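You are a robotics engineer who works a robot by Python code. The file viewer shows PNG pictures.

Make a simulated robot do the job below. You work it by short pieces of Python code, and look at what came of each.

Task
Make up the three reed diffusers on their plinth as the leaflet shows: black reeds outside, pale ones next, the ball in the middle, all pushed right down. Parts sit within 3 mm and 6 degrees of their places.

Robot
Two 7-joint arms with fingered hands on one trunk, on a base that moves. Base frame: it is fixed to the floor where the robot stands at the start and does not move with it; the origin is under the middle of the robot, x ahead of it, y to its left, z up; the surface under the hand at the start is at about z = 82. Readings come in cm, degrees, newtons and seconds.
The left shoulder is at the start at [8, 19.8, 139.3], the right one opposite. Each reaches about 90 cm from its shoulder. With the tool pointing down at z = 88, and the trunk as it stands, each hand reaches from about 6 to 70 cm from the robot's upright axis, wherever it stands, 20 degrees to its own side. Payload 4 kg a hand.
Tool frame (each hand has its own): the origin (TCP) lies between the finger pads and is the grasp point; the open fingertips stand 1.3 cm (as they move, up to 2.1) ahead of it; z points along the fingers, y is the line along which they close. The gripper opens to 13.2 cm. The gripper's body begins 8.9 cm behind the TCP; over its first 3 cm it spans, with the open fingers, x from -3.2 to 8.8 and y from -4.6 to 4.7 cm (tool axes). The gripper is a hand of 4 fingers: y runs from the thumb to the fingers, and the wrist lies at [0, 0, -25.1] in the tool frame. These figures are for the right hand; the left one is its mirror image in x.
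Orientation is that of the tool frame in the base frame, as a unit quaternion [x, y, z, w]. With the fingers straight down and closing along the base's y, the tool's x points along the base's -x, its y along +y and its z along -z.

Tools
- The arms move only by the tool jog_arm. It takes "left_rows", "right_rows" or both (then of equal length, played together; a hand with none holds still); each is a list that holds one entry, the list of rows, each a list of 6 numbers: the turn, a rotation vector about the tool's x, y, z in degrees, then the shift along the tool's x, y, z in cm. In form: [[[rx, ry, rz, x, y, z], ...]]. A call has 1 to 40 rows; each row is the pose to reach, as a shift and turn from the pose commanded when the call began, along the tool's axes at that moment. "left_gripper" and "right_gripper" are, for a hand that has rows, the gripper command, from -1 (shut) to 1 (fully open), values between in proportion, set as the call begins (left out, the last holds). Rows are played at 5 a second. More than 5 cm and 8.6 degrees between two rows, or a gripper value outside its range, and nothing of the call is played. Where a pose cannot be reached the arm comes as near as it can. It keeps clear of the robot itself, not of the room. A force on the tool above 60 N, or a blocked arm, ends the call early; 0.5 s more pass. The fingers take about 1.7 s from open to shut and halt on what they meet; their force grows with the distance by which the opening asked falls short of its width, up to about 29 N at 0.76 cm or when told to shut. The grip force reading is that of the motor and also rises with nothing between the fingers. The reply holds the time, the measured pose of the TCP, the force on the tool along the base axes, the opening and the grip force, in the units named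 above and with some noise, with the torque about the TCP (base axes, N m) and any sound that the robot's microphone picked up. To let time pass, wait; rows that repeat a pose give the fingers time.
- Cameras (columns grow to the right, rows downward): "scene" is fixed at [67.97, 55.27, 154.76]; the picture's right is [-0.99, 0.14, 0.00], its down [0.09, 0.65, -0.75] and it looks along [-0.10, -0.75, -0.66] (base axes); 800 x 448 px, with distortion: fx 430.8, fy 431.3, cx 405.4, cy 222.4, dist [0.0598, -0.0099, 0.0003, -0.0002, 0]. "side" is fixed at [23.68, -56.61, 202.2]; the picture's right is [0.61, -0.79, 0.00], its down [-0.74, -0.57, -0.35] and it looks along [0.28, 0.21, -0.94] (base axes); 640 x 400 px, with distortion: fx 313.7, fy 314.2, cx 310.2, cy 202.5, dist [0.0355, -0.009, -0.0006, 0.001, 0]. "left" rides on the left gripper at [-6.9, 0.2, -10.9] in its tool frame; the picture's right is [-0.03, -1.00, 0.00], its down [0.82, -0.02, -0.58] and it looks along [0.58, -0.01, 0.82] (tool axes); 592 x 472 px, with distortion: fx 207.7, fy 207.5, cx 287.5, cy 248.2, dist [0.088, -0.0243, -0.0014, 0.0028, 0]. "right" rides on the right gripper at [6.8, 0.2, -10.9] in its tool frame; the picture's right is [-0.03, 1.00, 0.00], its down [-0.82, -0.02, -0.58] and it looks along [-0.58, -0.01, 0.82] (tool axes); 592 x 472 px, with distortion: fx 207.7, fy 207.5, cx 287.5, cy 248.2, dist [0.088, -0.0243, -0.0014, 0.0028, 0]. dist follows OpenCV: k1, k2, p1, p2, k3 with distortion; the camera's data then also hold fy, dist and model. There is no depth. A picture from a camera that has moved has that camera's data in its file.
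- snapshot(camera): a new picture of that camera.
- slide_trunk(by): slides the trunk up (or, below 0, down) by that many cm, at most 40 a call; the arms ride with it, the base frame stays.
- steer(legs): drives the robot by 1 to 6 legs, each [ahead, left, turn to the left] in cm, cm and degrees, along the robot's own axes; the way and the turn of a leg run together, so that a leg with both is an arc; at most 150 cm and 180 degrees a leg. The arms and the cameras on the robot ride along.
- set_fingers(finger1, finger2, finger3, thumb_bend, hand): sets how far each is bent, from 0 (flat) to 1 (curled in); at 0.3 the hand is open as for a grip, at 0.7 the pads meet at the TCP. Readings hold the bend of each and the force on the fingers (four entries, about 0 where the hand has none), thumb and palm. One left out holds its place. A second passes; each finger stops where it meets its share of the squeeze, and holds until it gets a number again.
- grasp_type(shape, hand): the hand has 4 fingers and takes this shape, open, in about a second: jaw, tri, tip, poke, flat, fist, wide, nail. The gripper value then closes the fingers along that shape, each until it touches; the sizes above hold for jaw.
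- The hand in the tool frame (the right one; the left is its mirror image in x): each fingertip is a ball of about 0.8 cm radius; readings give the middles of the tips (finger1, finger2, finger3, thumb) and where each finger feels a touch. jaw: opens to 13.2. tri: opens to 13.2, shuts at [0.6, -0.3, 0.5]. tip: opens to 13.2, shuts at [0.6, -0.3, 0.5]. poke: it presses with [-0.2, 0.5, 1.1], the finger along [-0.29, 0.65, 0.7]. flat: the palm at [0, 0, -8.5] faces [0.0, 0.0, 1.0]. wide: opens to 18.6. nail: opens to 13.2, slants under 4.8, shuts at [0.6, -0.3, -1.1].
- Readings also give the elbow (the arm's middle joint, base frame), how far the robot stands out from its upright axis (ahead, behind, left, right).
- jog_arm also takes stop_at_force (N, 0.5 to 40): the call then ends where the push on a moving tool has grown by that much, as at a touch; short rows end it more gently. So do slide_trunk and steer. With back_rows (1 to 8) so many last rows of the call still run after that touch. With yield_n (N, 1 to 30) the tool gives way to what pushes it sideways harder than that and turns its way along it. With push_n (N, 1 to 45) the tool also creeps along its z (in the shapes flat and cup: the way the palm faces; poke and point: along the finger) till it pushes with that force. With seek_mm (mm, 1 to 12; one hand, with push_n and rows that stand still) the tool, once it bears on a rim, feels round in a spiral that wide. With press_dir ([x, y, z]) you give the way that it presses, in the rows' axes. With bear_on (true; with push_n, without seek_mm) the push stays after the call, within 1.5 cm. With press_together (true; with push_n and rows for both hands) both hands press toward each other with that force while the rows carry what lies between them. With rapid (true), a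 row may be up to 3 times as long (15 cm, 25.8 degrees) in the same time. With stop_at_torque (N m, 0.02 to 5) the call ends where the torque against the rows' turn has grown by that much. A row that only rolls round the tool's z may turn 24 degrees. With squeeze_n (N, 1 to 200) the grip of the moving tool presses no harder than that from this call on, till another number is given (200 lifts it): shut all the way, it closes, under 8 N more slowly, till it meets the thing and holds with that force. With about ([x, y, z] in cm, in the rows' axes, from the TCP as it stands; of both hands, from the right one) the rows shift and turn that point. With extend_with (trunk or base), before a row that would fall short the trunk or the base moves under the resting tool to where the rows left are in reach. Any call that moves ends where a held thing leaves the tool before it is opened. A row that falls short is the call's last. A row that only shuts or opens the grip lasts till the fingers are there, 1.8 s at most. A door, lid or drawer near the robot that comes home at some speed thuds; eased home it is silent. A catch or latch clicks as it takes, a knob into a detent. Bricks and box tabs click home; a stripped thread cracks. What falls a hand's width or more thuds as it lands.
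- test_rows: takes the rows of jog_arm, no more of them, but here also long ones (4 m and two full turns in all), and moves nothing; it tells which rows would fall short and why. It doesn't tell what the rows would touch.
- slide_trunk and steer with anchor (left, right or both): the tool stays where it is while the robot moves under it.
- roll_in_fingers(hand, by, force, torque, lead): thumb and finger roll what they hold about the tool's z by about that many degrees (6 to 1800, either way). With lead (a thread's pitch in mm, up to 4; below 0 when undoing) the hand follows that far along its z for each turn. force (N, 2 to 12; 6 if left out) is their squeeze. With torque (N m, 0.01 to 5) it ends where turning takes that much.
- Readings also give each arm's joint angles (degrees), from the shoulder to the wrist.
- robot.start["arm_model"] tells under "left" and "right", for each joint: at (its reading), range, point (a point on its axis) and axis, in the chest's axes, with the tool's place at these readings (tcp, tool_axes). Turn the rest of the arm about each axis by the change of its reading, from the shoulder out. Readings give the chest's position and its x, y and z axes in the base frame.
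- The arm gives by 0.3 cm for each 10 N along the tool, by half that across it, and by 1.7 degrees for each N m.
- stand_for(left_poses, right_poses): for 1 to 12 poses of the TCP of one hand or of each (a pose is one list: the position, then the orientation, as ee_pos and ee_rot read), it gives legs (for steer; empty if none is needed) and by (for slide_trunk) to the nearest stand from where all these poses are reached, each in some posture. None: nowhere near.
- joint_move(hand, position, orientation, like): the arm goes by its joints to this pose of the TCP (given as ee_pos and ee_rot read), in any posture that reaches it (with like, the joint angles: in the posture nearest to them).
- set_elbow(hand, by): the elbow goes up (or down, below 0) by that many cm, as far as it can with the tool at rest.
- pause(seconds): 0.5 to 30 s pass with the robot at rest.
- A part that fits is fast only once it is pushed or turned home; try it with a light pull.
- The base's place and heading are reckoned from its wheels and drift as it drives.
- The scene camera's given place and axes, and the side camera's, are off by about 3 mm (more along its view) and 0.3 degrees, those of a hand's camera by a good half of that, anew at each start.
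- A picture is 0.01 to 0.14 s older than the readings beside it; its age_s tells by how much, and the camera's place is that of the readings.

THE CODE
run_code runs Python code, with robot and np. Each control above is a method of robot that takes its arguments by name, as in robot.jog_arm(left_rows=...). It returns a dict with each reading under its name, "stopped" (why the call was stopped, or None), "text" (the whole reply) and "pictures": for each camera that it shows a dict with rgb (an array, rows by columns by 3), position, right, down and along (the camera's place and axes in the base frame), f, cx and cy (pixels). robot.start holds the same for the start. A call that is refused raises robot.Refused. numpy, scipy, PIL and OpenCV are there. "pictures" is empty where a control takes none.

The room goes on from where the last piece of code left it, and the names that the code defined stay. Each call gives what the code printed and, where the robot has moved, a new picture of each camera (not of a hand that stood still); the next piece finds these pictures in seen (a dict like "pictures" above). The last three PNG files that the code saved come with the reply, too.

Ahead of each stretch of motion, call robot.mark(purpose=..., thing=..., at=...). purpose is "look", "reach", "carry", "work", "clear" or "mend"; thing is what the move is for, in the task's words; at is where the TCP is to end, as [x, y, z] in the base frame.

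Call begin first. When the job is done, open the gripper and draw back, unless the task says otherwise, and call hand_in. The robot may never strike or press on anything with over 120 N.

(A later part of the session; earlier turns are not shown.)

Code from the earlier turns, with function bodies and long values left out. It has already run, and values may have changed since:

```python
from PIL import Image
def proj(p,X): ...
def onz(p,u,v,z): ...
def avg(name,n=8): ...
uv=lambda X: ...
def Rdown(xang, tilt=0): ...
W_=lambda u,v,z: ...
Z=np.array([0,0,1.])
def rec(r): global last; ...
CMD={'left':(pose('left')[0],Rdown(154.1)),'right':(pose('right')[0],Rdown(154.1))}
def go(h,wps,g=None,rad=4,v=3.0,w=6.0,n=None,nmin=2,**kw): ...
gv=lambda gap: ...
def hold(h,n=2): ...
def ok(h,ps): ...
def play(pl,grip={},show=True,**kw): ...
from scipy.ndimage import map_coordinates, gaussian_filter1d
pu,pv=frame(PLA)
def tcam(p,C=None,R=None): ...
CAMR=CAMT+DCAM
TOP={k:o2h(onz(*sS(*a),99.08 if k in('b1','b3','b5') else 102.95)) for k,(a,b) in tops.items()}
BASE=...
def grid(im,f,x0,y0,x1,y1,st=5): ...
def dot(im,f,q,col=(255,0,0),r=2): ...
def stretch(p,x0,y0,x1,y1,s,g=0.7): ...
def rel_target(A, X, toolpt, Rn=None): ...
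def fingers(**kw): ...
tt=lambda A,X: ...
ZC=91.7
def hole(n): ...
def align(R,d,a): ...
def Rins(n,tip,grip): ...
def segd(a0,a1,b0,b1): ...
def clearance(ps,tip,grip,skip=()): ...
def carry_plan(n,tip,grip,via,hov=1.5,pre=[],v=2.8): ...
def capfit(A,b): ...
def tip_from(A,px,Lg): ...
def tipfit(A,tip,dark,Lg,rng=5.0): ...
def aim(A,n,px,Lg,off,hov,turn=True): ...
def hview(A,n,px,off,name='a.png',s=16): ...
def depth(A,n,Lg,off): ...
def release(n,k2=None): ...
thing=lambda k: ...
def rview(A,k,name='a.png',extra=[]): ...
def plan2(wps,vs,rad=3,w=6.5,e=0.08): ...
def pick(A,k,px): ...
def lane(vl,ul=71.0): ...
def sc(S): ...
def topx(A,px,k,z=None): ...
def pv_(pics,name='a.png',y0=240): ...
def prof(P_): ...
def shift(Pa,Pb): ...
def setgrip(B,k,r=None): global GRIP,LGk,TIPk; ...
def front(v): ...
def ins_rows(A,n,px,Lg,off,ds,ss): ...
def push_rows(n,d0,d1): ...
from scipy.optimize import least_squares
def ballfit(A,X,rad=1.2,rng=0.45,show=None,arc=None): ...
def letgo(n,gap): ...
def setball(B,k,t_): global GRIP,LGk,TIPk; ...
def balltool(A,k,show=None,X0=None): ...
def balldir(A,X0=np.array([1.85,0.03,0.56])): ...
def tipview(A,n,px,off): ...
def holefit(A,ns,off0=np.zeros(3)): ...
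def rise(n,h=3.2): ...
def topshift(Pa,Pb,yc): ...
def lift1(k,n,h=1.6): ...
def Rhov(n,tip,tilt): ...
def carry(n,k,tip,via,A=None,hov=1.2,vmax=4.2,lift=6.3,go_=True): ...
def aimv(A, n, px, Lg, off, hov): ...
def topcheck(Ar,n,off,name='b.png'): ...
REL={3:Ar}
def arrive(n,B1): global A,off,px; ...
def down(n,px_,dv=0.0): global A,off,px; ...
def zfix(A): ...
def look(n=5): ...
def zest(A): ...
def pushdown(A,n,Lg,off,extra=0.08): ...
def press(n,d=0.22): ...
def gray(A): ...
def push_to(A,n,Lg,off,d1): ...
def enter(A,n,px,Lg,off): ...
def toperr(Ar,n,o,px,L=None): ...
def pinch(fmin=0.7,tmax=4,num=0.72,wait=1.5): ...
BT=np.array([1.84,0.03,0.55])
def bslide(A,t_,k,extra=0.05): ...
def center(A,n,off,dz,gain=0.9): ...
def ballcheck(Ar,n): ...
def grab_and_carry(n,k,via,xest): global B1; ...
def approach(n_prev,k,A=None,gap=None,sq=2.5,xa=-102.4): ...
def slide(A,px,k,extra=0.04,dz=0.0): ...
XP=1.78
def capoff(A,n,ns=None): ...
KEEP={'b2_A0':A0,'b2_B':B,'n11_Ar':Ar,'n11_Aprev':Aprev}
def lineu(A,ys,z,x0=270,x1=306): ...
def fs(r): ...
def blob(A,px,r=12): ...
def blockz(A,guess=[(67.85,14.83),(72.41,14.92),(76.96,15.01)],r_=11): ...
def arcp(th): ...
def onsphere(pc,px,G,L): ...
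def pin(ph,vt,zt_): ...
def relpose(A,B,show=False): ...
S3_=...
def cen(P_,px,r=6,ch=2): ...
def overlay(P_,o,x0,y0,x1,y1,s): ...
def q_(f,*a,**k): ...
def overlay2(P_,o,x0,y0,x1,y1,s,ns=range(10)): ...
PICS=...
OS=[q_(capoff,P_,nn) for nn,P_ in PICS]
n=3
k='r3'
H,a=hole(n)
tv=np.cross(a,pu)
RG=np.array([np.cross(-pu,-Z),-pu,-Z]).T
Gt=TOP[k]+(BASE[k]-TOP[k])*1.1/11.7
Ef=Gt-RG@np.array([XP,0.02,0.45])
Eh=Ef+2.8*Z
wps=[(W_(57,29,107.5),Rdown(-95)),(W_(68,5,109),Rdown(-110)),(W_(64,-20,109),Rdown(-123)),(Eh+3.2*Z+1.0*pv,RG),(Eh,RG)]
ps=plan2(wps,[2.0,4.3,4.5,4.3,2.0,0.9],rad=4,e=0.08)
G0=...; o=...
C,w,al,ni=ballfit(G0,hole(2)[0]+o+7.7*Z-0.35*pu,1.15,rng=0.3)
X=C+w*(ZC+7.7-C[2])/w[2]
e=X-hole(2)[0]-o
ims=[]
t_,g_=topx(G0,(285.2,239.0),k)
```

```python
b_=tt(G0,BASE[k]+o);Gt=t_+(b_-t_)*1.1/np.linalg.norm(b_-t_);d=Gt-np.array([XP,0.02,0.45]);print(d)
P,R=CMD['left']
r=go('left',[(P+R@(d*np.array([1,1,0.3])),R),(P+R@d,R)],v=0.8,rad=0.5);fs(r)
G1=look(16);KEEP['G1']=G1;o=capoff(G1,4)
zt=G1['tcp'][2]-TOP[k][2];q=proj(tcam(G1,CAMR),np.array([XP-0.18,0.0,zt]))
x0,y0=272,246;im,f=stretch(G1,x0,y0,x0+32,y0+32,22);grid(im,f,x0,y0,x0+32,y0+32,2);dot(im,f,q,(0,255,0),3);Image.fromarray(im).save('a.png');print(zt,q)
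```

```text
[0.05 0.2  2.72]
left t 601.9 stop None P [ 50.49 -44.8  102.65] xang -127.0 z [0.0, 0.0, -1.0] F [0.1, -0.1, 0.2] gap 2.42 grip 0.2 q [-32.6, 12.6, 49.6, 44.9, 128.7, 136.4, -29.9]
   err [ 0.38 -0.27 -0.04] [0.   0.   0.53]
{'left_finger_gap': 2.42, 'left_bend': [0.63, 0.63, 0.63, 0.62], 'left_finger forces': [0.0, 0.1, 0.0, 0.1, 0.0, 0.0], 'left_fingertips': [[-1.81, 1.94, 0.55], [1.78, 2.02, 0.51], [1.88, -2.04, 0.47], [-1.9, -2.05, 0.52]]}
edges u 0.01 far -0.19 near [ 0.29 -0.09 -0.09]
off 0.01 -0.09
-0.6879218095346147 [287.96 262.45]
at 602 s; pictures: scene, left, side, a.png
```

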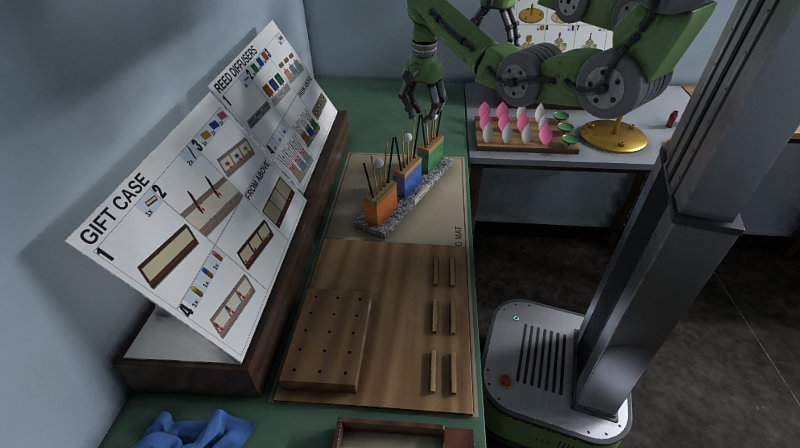

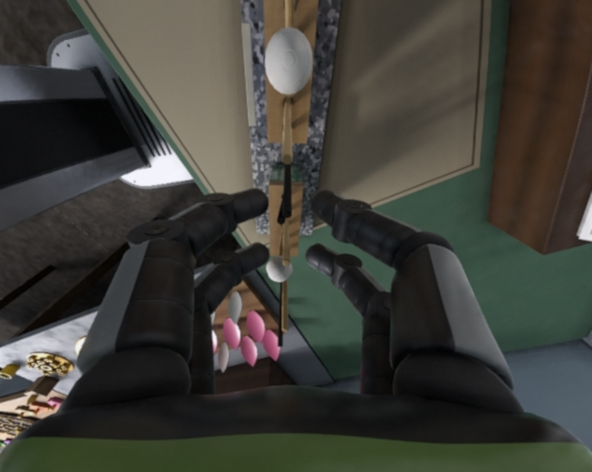

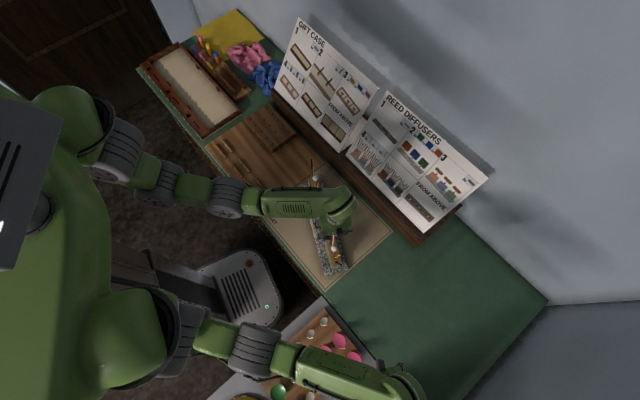

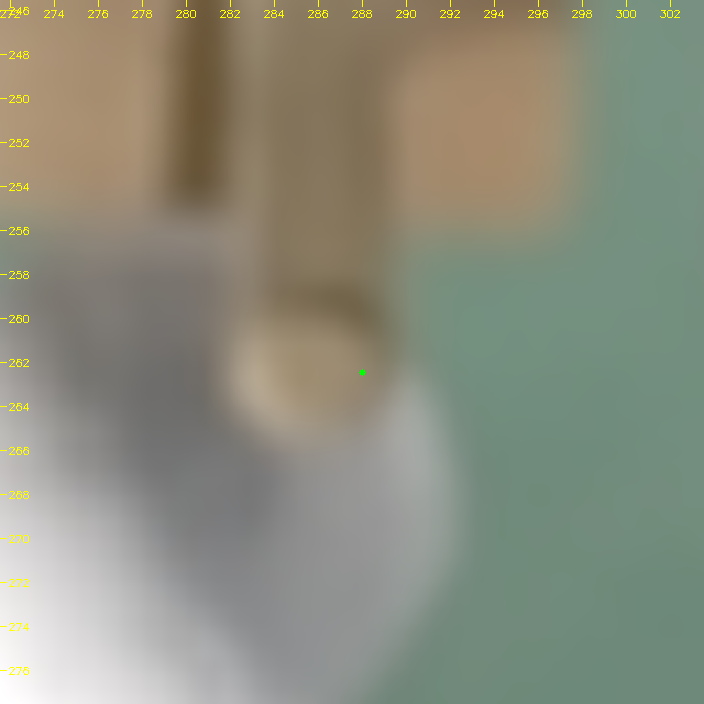

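```python
g=pinch(wait=2.0,tmax=6);print(g)
G2=look(16);o=capoff(G2,4);pv_([G1,G2],'b.png',y0=244)
if g is not None:
    GRIP=np.array([0.5*(g[0]+1.8),g[1],0.45]);LGk=20.08-1.13
    depth(G2,n,LGk,o)
Image.fromarray(overlay2(G2,o,256,150,320,350,5,range(7))).save('a.png')
```

```text
pinch 606.6 1 [0.1, 1.1, 1.1, 0.0, 0.0, 0.0] [[1.76, 1.03, 0.55], [1.81, -0.77, 0.36]] [None, [1.85, 0.32, 0.56], [1.86, -0.23, 0.45], None]
[1.85 0.04 0.51]
edges u 0.04 far 0.55 near [ 0.29 -0.09 -0.09]
off 0.04 -0.09
depth 8.40 grip lateral u 0.28 t 0.41
at 607 s; pictures: scene, side, b.png, a.png
```

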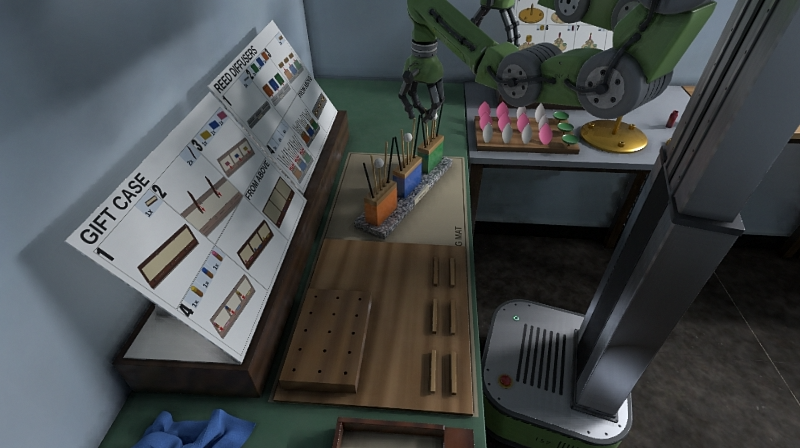

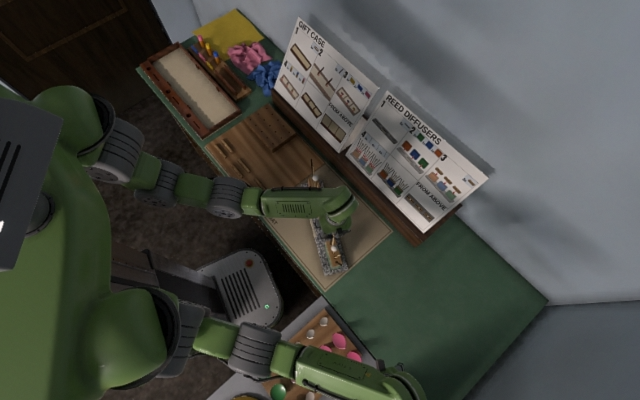

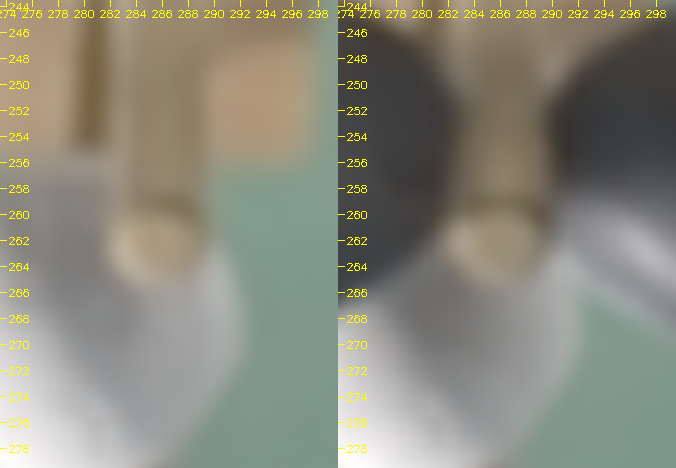

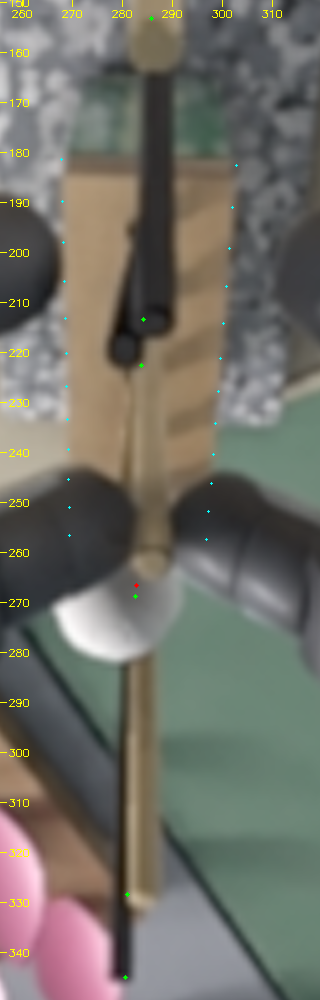

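```python
GRIP[1]=0.11
G3,o=center(G2,n,o,0.03,gain=1.0)
pv_([G2,G3],'b.png',y0=244)
Image.fromarray(overlay2(G3,o,256,150,320,350,5,range(7))).save('a.png')
```

```text
None [0.1, 1.2, 1.2, 0.0, 0.0, 0.0] [None, [1.8, 0.28, 0.5], [1.84, -0.15, 0.36], None]
edges u 0.10 far 0.66 near [0.   0.05 0.04]
holes [4] [[0.47, -0.02]]
off 0.32 0.01
depth 8.27 grip lateral u -0.23 t 0.02
at 607 s; pictures: scene, left, side, b.png, a.png
```

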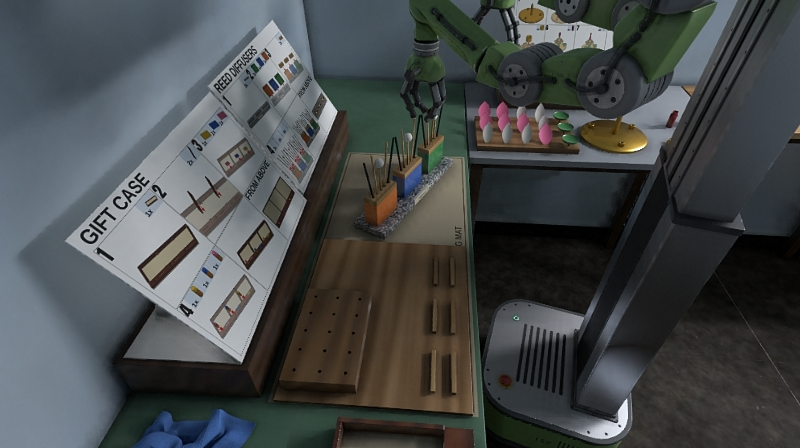

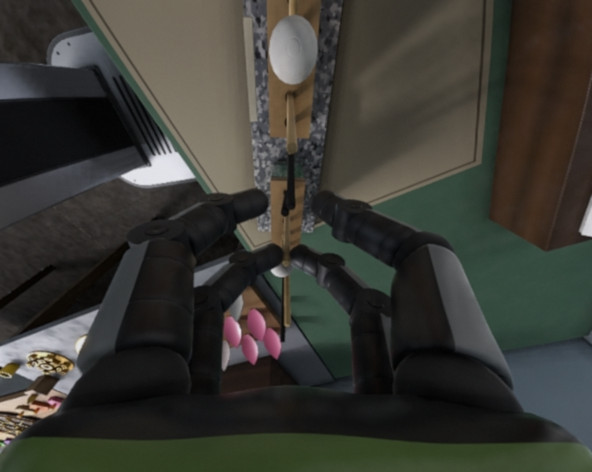

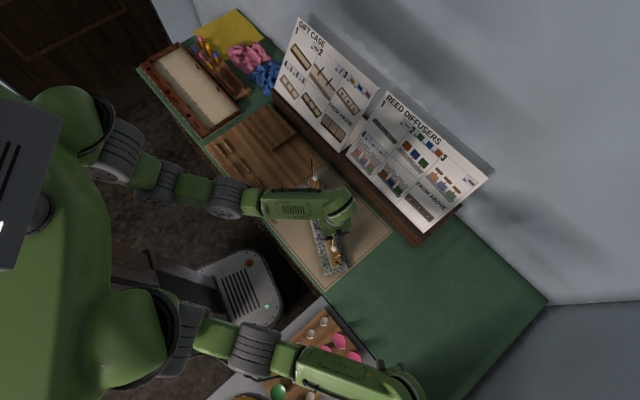

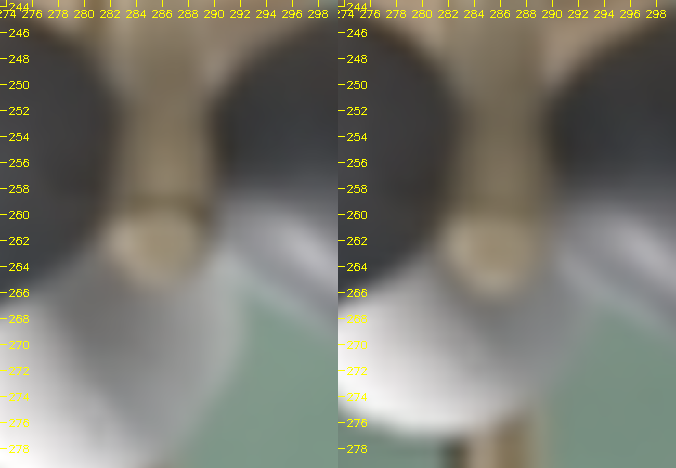

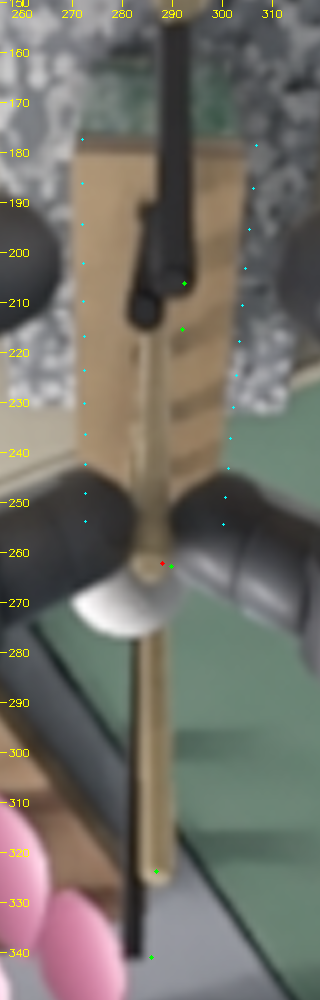

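```python
r=play({'left':hold('left',2)},{'left':gv(3.2)},show=False,squeeze_n=7);fs(r)
G4=look(16);KEEP['G4']=G4;o=capoff(G4,4);topcheck(G4,3,o)
C,w,al,ni=ballfit(G4,hole(2)[0]+o+7.7*Z-0.35*pu,1.15,rng=0.3);X=C+w*1.15/np.sin(al);e=X-hole(2)[0]-o;print('ball',ni,e@pu,e@pv,e[2],tt(G4,X))
X=C+w*(ZC+7.7-C[2])/w[2];e=X-hole(2)[0]-o;print('ball at 7.7',e@pu,e@pv,tt(G4,X))
Image.fromarray(overlay2(G4,o,256,150,320,350,5,range(7))).save('a.png')
```

```text
{'left_finger_gap': 3.23, 'left_bend': [0.6, 0.61, 0.61, 0.6], 'left_finger forces': [0.0, 0.1, 0.0, 0.0, 0.0, 0.0], 'left_fingertips': [[-1.79, 2.44, 0.48], [1.79, 2.42, 0.47], [1.8, -2.45, 0.45], [-1.83, -2.39, 0.59]]}
edges u 0.11 far -0.00 near [0.   0.04 0.04]
off 0.11 0.04
model top px [286.52 262.45]
ball 43 -0.35511965329289924 -0.1479504967199983 7.740278040836088 [4.98 0.48 3.3 ]
ball at 7.7 -0.3554748915994351 -0.18117199457452027 [5.02 0.48 3.34]
at 609 s; pictures: scene, left, side, b.png, a.png
```

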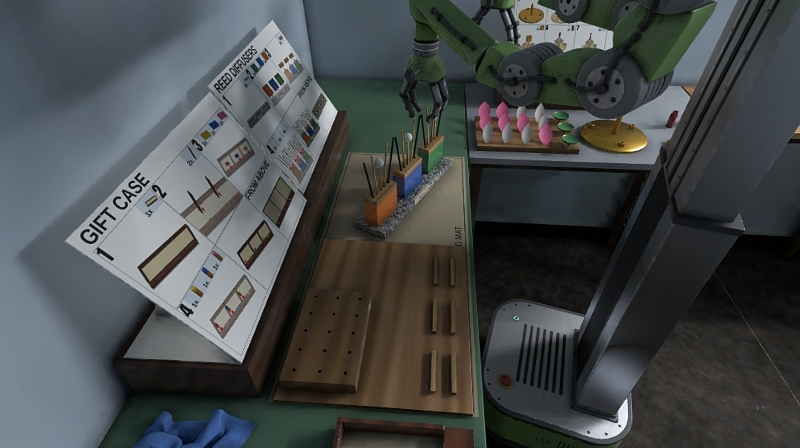

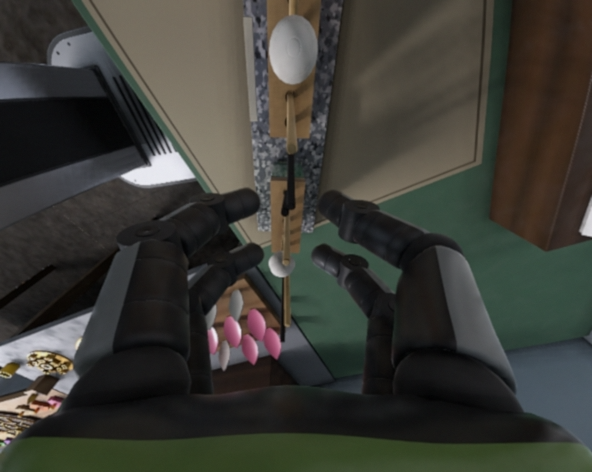

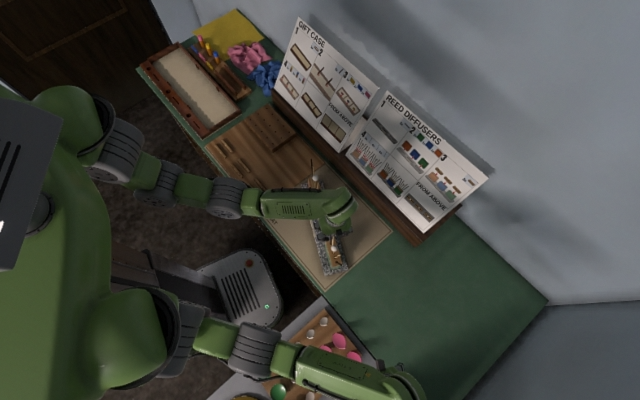

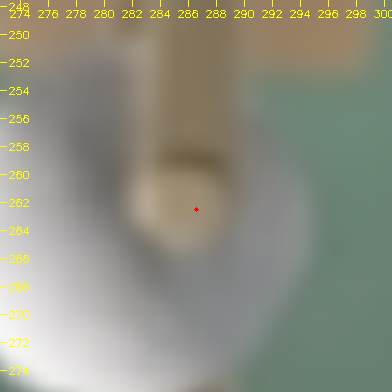

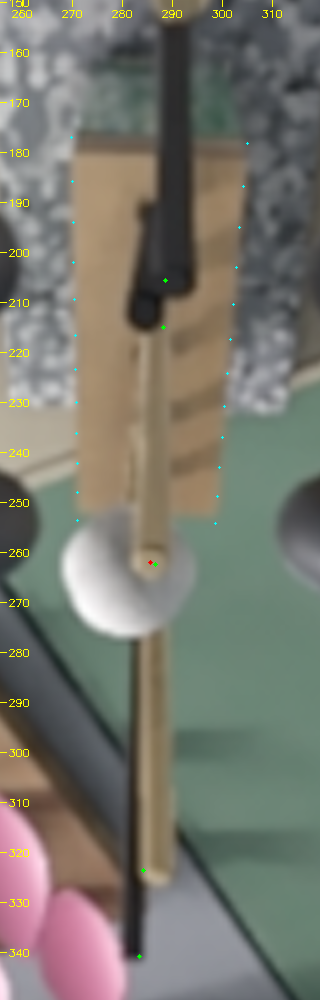

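```python
n=2;d=np.array([5.0,0.48,3.32])-BT;P,R=CMD['left']
robot.mark(purpose='mend',thing='ball of the green diffuser',at=[float(x) for x in P+R@d])
r=go('left',[(P+R@(d*np.array([0.85,1,0.35])),R),(P+R@d,R)],v=0.9,rad=1.0);fs(r)
G5=look(16);KEEP['G5']=G5;o=capoff(G5,4);print(balldir(G5))
C,w,al,ni=ballfit(G5,hole(2)[0]+o+7.7*Z-0.35*pu-0.15*pv,1.15,rng=0.3,show='b.png');X=C+w*1.15/np.sin(al);e=X-hole(2)[0]-o;print('ball',ni,e@pu,e@pv,e[2],tt(G5,X))
X=C+w*(ZC+7.7-C[2])/w[2];e=X-hole(2)[0]-o;print('ball at 7.7',e@pu,e@pv,tt(G5,X))
Image.fromarray(overlay2(G5,o,256,150,320,350,5,range(7))).save('a.png')
```

```text
left t 610.6 stop None P [ 47.75 -47.29  99.86] xang -127.0 z [-0.0018, 0.0036, -1.0] F [0.5, -0.6, -0.5] gap 3.23 grip 0.0 q [-36.7, 15.7, 42.4, 45.6, 132.8, 130.4, -21.8]
   err [ 0.34 -0.33 -0.08] [0.21 0.1  0.53]
{'left_finger_gap': 3.23, 'left_bend': [0.6, 0.61, 0.6, 0.6], 'left_finger forces': [0.0, 0.0, 0.0, 0.1, 0.1, 0.0], 'left_fingertips': [[-1.79, 2.44, 0.48], [1.79, 2.42, 0.47], [1.8, -2.45, 0.45], [-1.83, -2.39, 0.59]]}
edges u 0.06 far 0.14 near [-0.12 -0.12 -0.09]
off 0.06 -0.12
(array([ 1.85, -0.06,  0.56]), array([ 1.67, -0.05,  0.33]), 26)
ball 26 -0.31924458875214523 -0.04529632729288727 7.852414599445709 [ 1.67 -0.05  0.32]
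ball at 7.7 -0.3148832769631527 -0.15932951801585837 [ 1.79 -0.05  0.48]
at 611 s; pictures: scene, left, side, b.png, a.png
```

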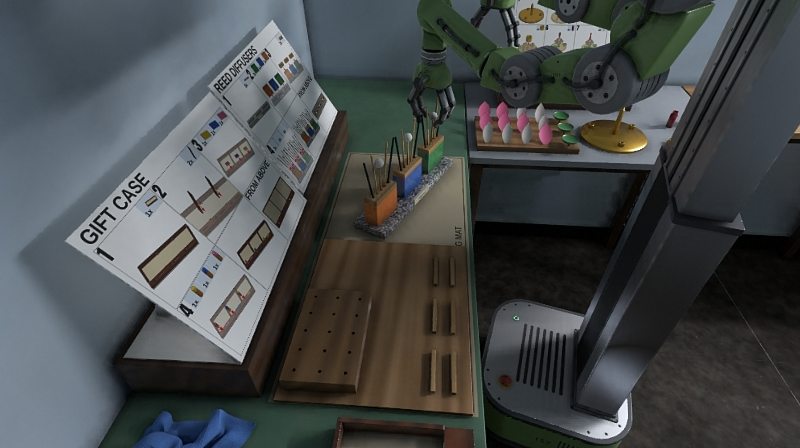

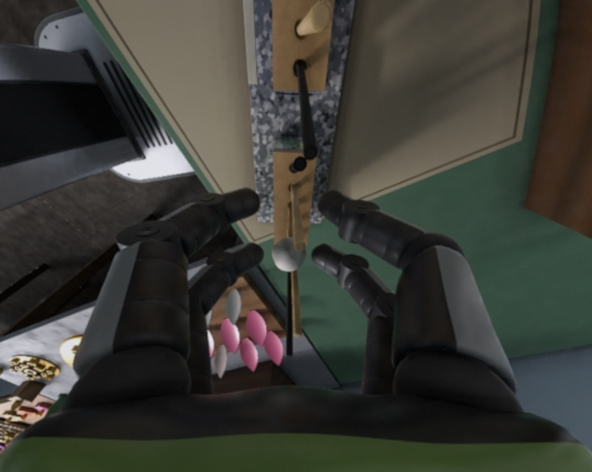

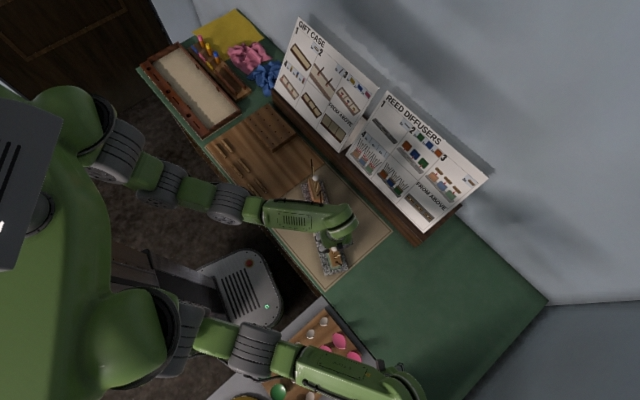

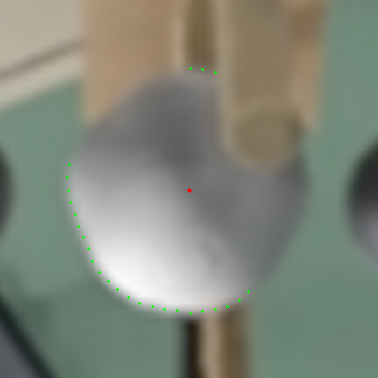

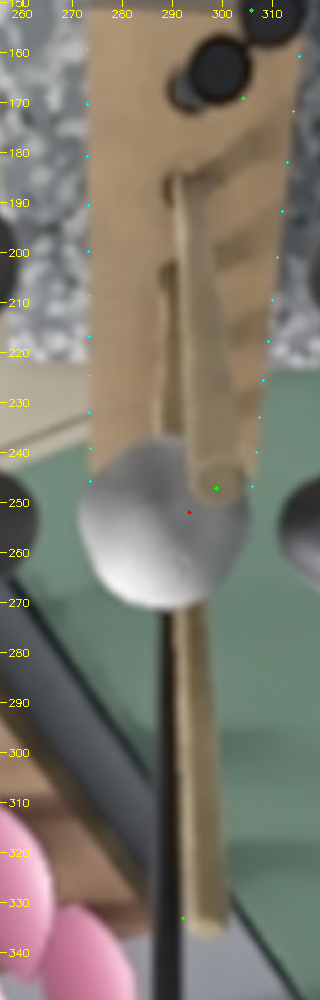

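```python
def ballnow(P_):
    o=q_(capoff,P_,4);C,w,al,ni=ballfit(P_,P_['tcp']+P_['R']@np.array([1.82,0,0.52]),1.15,rng=0.3,show='b.png');X=C+w*(ZC+7.7-C[2])/w[2];e=X-hole(2)[0]-o
    print('ball',ni,'u %.2f v %.2f'%(e@pu,e@pv),tt(P_,X),'r %.2f'%(np.linalg.norm(X-C)*np.sin(al)));return e,o
g=pinch(fmin=1.0,wait=0.5);print(g)
G6=look(16);e,o=ballnow(G6)
if g is not None and abs(g[0]-1.75)<0.2:
    lat=-(e@pu)*pu-(e@pv)*pv;P,R=CMD['left']
    r=play({'left':[(P+0.6*lat,R),(P+lat-0.03*Z,R)]},show=False);fs(r)
    G7=look(16);e,o=ballnow(G7)
    Image.fromarray(overlay2(G7,o,256,150,320,350,5,range(7))).save('a.png')
```

```text
pinch 616.1 0 [0.0, 0.0, 0.1, 0.0, 0.1, 0.0] [[1.81, 0.6, 0.43], [1.77, -0.72, 0.29]] None
None
ball 5 u -0.39 v -0.35 [1.62 0.03 0.48] r 1.25
at 616 s; pictures: scene, side, b.png
```

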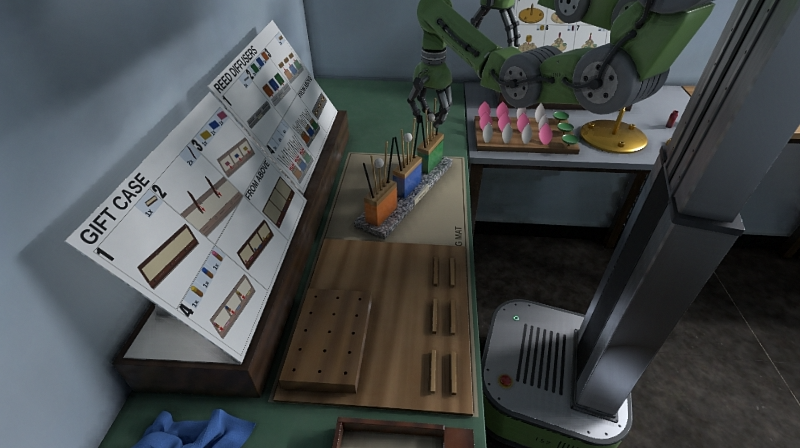

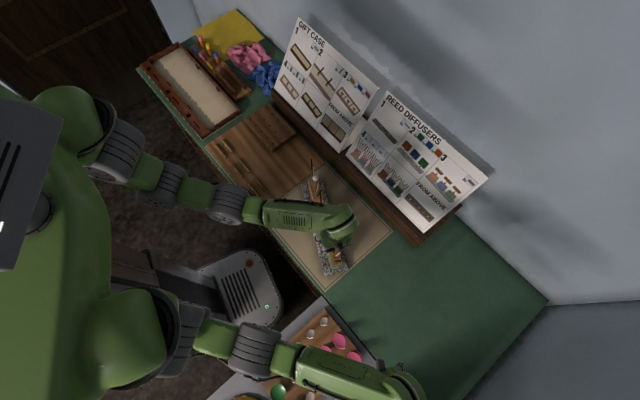

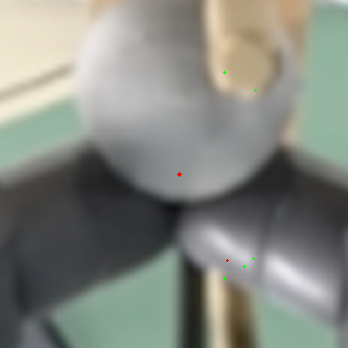

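```python
Image.fromarray(np.hstack([overlay2(G5,q_(capoff,G5,4),250,150,330,350,5,range(5)),overlay2(G6,o,250,150,330,350,5,range(5))])).save('a.png')
C,w,al,ni=ballfit(G6,onz(G6,287.5,240,99.8),1.15,rng=0.3,show='b.png');X=C+w*1.15/np.sin(al);e=X-hole(2)[0]-o;print('ball',ni,e@pu,e@pv,e[2],tt(G6,X))
S4_=sc(avg('scene',16));im,f=stretch(S4_,405,85,455,160,12);grid(im,f,405,85,455,160,5);Image.fromarray(im).save('c.png')
```

```text
ball 18 -0.3952374871549306 0.8481883747988858 7.8149204689105005 [0.42 0.02 0.37]
at 616 s; pictures: a.png, b.png, c.png
```

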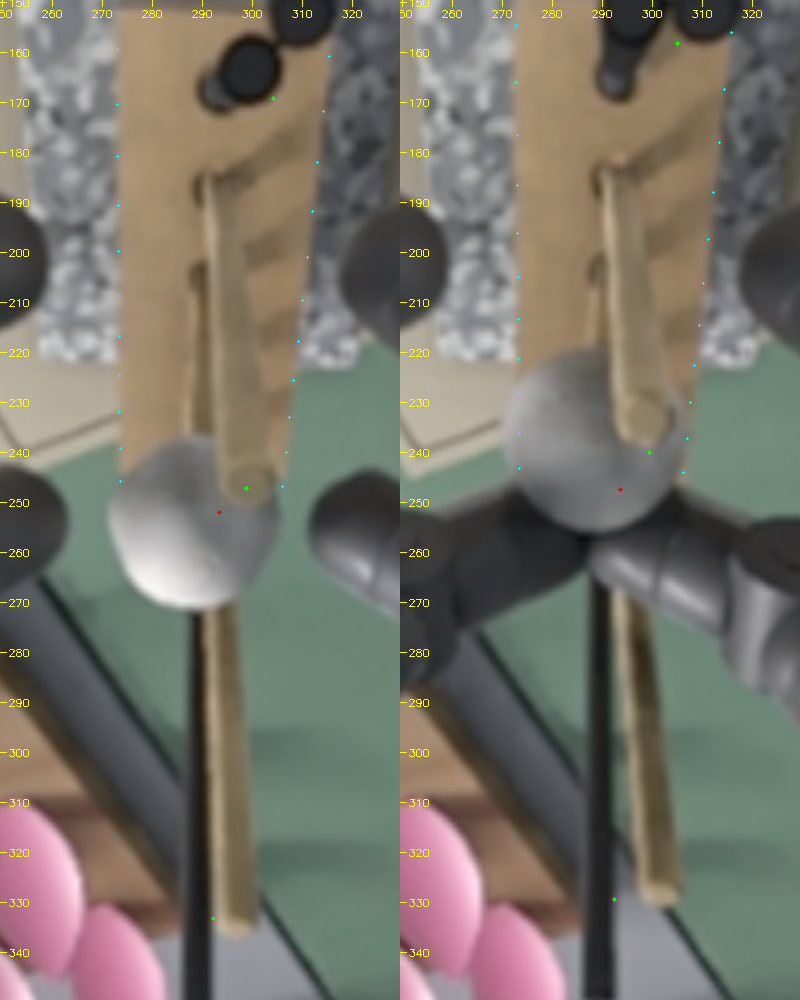

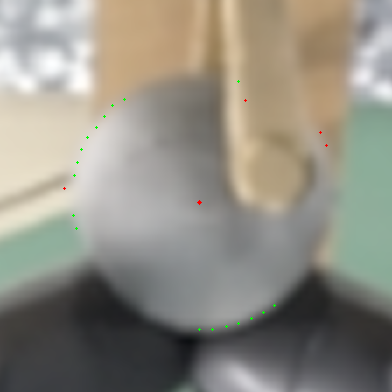

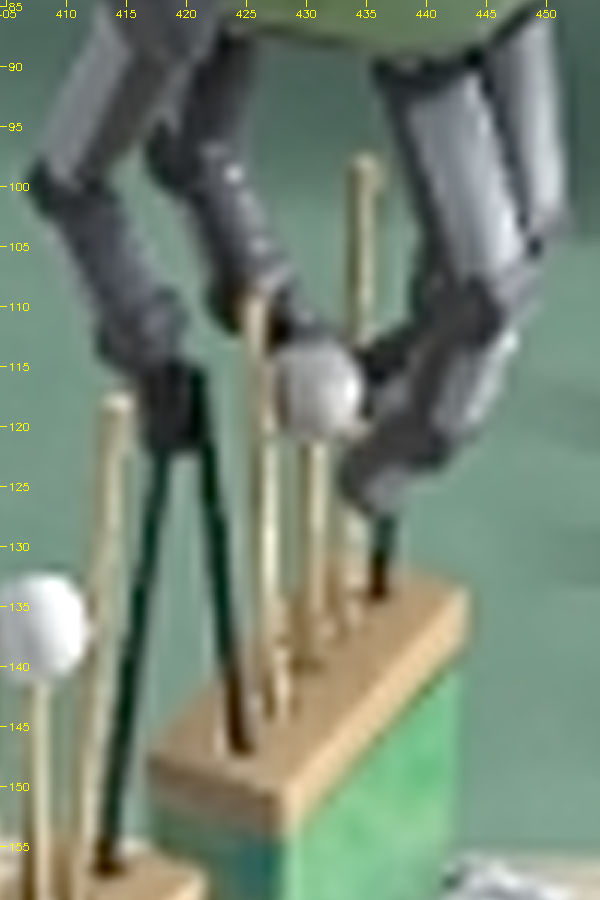

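```python
robot.mark(purpose='mend',thing='green bottle',at=[float(x) for x in CMD['left'][0]])
r=rec(robot.set_fingers(hand='left',finger2=0.665,finger3=0.665));fs(r)
r=play({'left':hold('left',2)},{'left':gv(3.3)},show=False);fs(r);print([l for l in r['text'].split('\n') if 'sound' in l or 'thud' in l])
G8=look(16);KEEP['G8']=G8;o=capoff(G8,4)
Image.fromarray(np.hstack([overlay2(G5,q_(capoff,G5,4),250,130,330,370,4,range(5)),overlay2(G8,o,250,130,330,370,4,range(5))])).save('a.png')
e,o=ballnow(G8)
S5_=sc(avg('scene',16));ims=[]
for S in (S3_,S5_):
    im,f=stretch(S,405,85,460,185,9);grid(im,f,405,85,460,185,5);ims.append(im)
Image.fromarray(np.hstack(ims)).save('c.png')
```

```text
{'left_finger_gap': 3.31, 'left_bend': [0.6, 0.67, 0.67, 0.6], 'left_finger forces': [0.0, 0.0, 0.1, 0.0, 0.0, 0.0], 'left_fingertips': [[-1.79, 2.44, 0.48], [1.73, 1.39, 0.52], [1.78, -1.39, 0.53], [-1.83, -2.39, 0.59]]}
{'left_finger_gap': 3.4, 'left_bend': [0.6, 0.6, 0.6, 0.6], 'left_finger forces': [0.0, 0.0, 0.0, 0.0, 0.1, 0.0], 'left_fingertips': [[-1.83, 2.51, 0.54], [1.86, 2.35, 0.57], [1.76, -2.39, 0.5], [-1.81, -2.47, 0.48]]}
[]
edges u 0.02 far 0.09 near [0.22 0.21 0.19]
off 0.02 0.21
ball 47 u -0.78 v -0.22 [1.49 0.48 0.48] r 0.55
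at 618 s; pictures: scene, side, a.png, b.png, c.png
```

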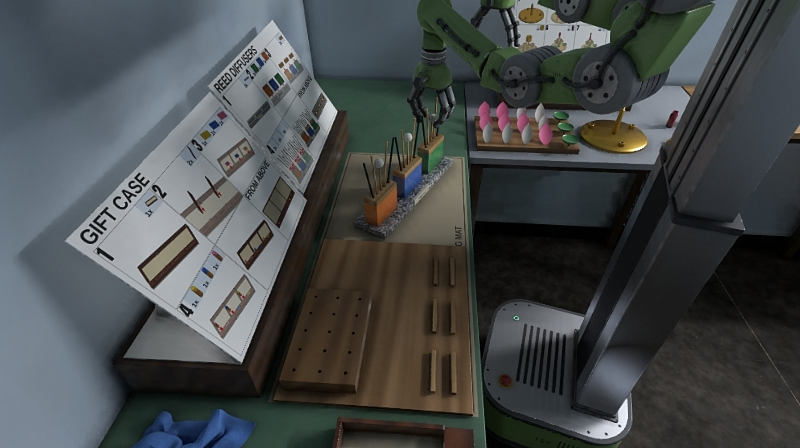

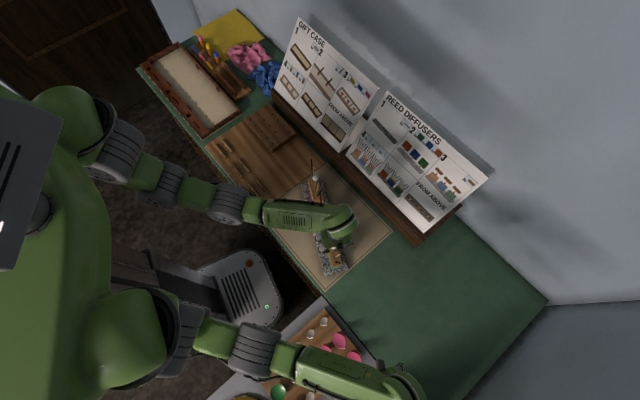

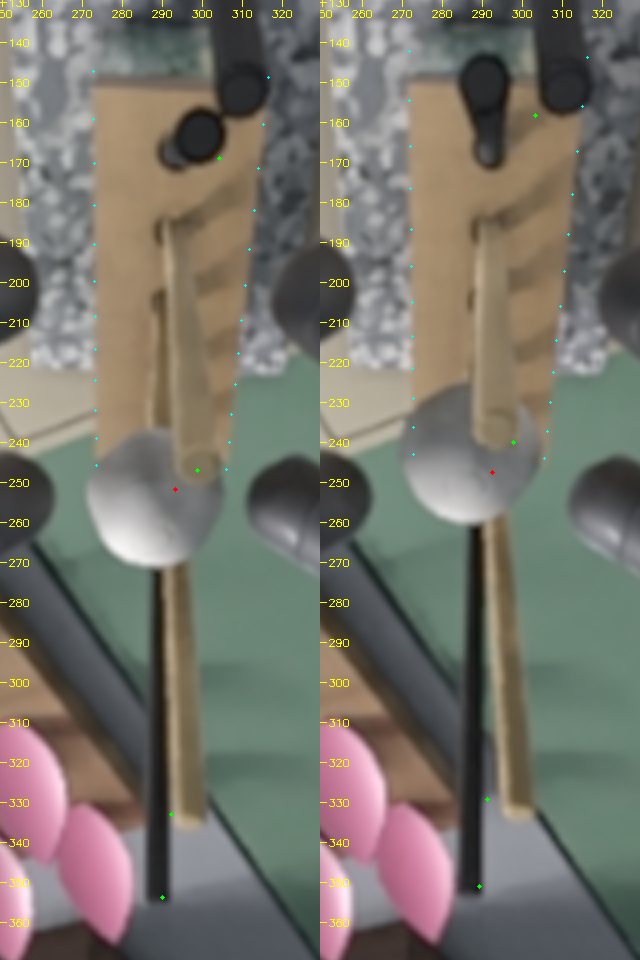

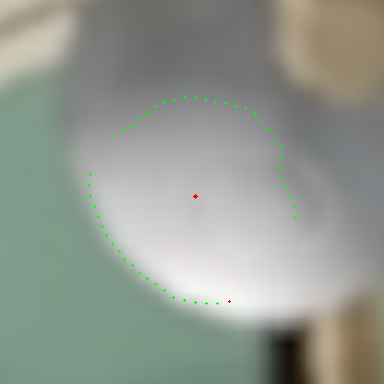

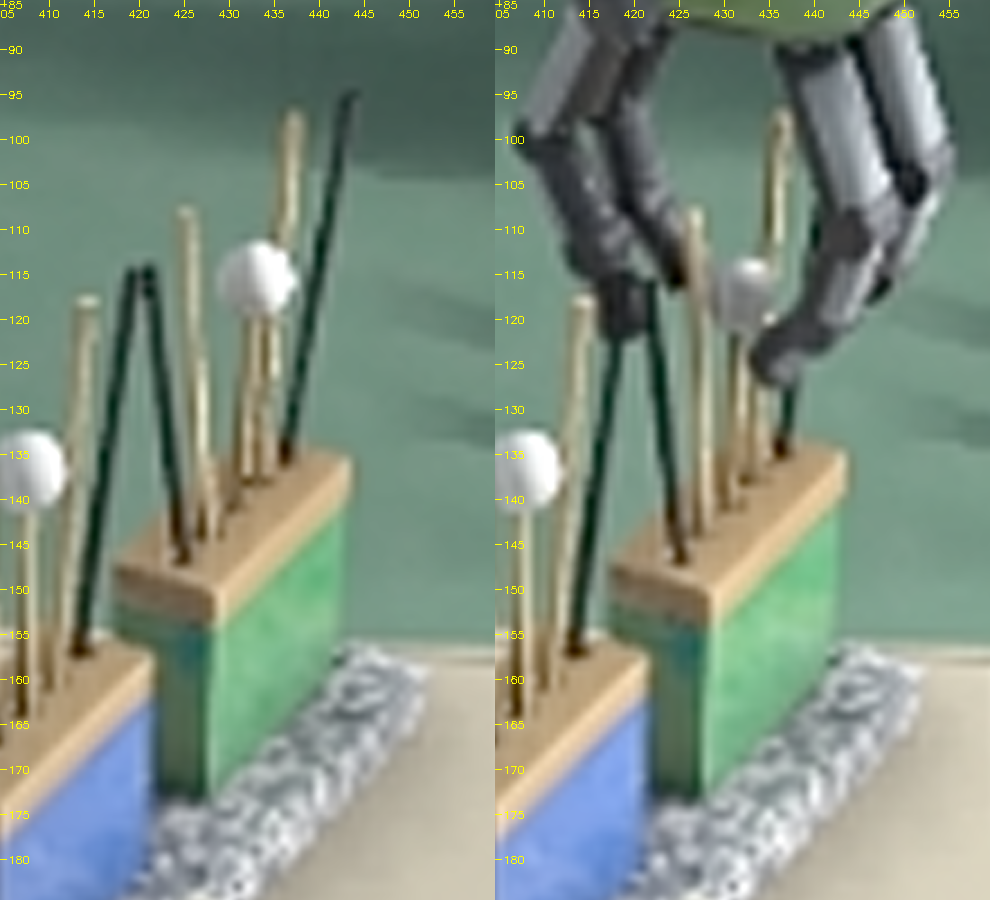

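```python
def shift(Pa,Pb,x,y,w=5):
    ga=np.asarray(Pa['rgb'],np.float32);gb=np.asarray(Pb['rgb'],np.float32)
    yy,xx=np.mgrid[y-w:y+w+1,x-w:x+w+1].astype(float)
    A_=np.stack([map_coordinates(ga[...,c],[yy,xx],order=3) for c in range(3)],-1)
    def f(p):
        B_=np.stack([map_coordinates(gb[y-20:y+21,x-20:x+21,c],[yy-y+20+p[1],xx-x+20+p[0]],order=3) for c in range(3)],-1)
        return (B_*p[2]+p[3]-A_).ravel()
    s=least_squares(f,[0,0,1,0],loss='soft_l1',f_scale=3);return np.round(s.x[:2],2)
for nm,x,y in [('g cap far',442,138),('g cap near',428,152),('g cap near-left',419,149),('g bottom near',427,172),('g bottom far',441,156),('b cap far',419,160),('b cap near',404,176),('plinth end',450,161),('label',420,195),('o cap',377,203)]:
    print(nm,shift(S3_,S5_,x,y,4),shift(S3_,S4_,x,y,4))
for nm,x,y in [('cap near L',273,151),('cap near R',315,155),('hole3',290,187),('plinth L',262,170),('plinth R',326,170),('plinth far',262,218),('blue cap',275,90),('blue hole',298,68),('cap side L',274,215),('cap side R',309,215)]:
    print(nm,shift(G5,G8,x,y,5))
ims=[]
for S in (S3_,S5_):
    im,f=stretch(S,412,128,456,180,15,0.8);grid(im,f,412,128,456,180,4);ims.append(im)
Image.fromarray(np.hstack(ims)).save('a.png')
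ims=[]
for S in (G5,G8):
    im,f=stretch(S,245,80,345,260,5,0.7);grid(im,f,245,80,345,260,10);ims.append(im)
Image.fromarray(np.hstack(ims)).save('b.png')
```

```text
g cap far [ 0.05 -0.47] [-0.1  -0.77]
g cap near [0.03 0.  ] [-0.19  0.07]
g cap near-left [-0.03 -0.04] [-0.11  0.06]
g bottom near [0. 0.] [-0.  0.]
g bottom far [0.   0.02] [0. 0.]
b cap far [0.01 0.  ] [0.   0.02]
b cap near [0. 0.] [-0.   -0.01]
plinth end [ 0. -0.] [ 0. -0.]
label [ 0. -0.] [ 0. -0.]
o cap [ 0. -0.] [-0. -0.]
cap near L [-0.   -0.38]
cap near R [ 0.01 -0.16]
hole3 [-0.88 -1.15]
plinth L [-0.29 -0.22]
plinth R [-0.16 -0.16]
plinth far [0. 0.]
blue cap [-0.25 -0.33]
blue hole [-0.35 -0.53]
cap side L [-0.27 -0.27]
cap side R [-0.29 -0.07]
at 618 s; pictures: a.png, b.png
```

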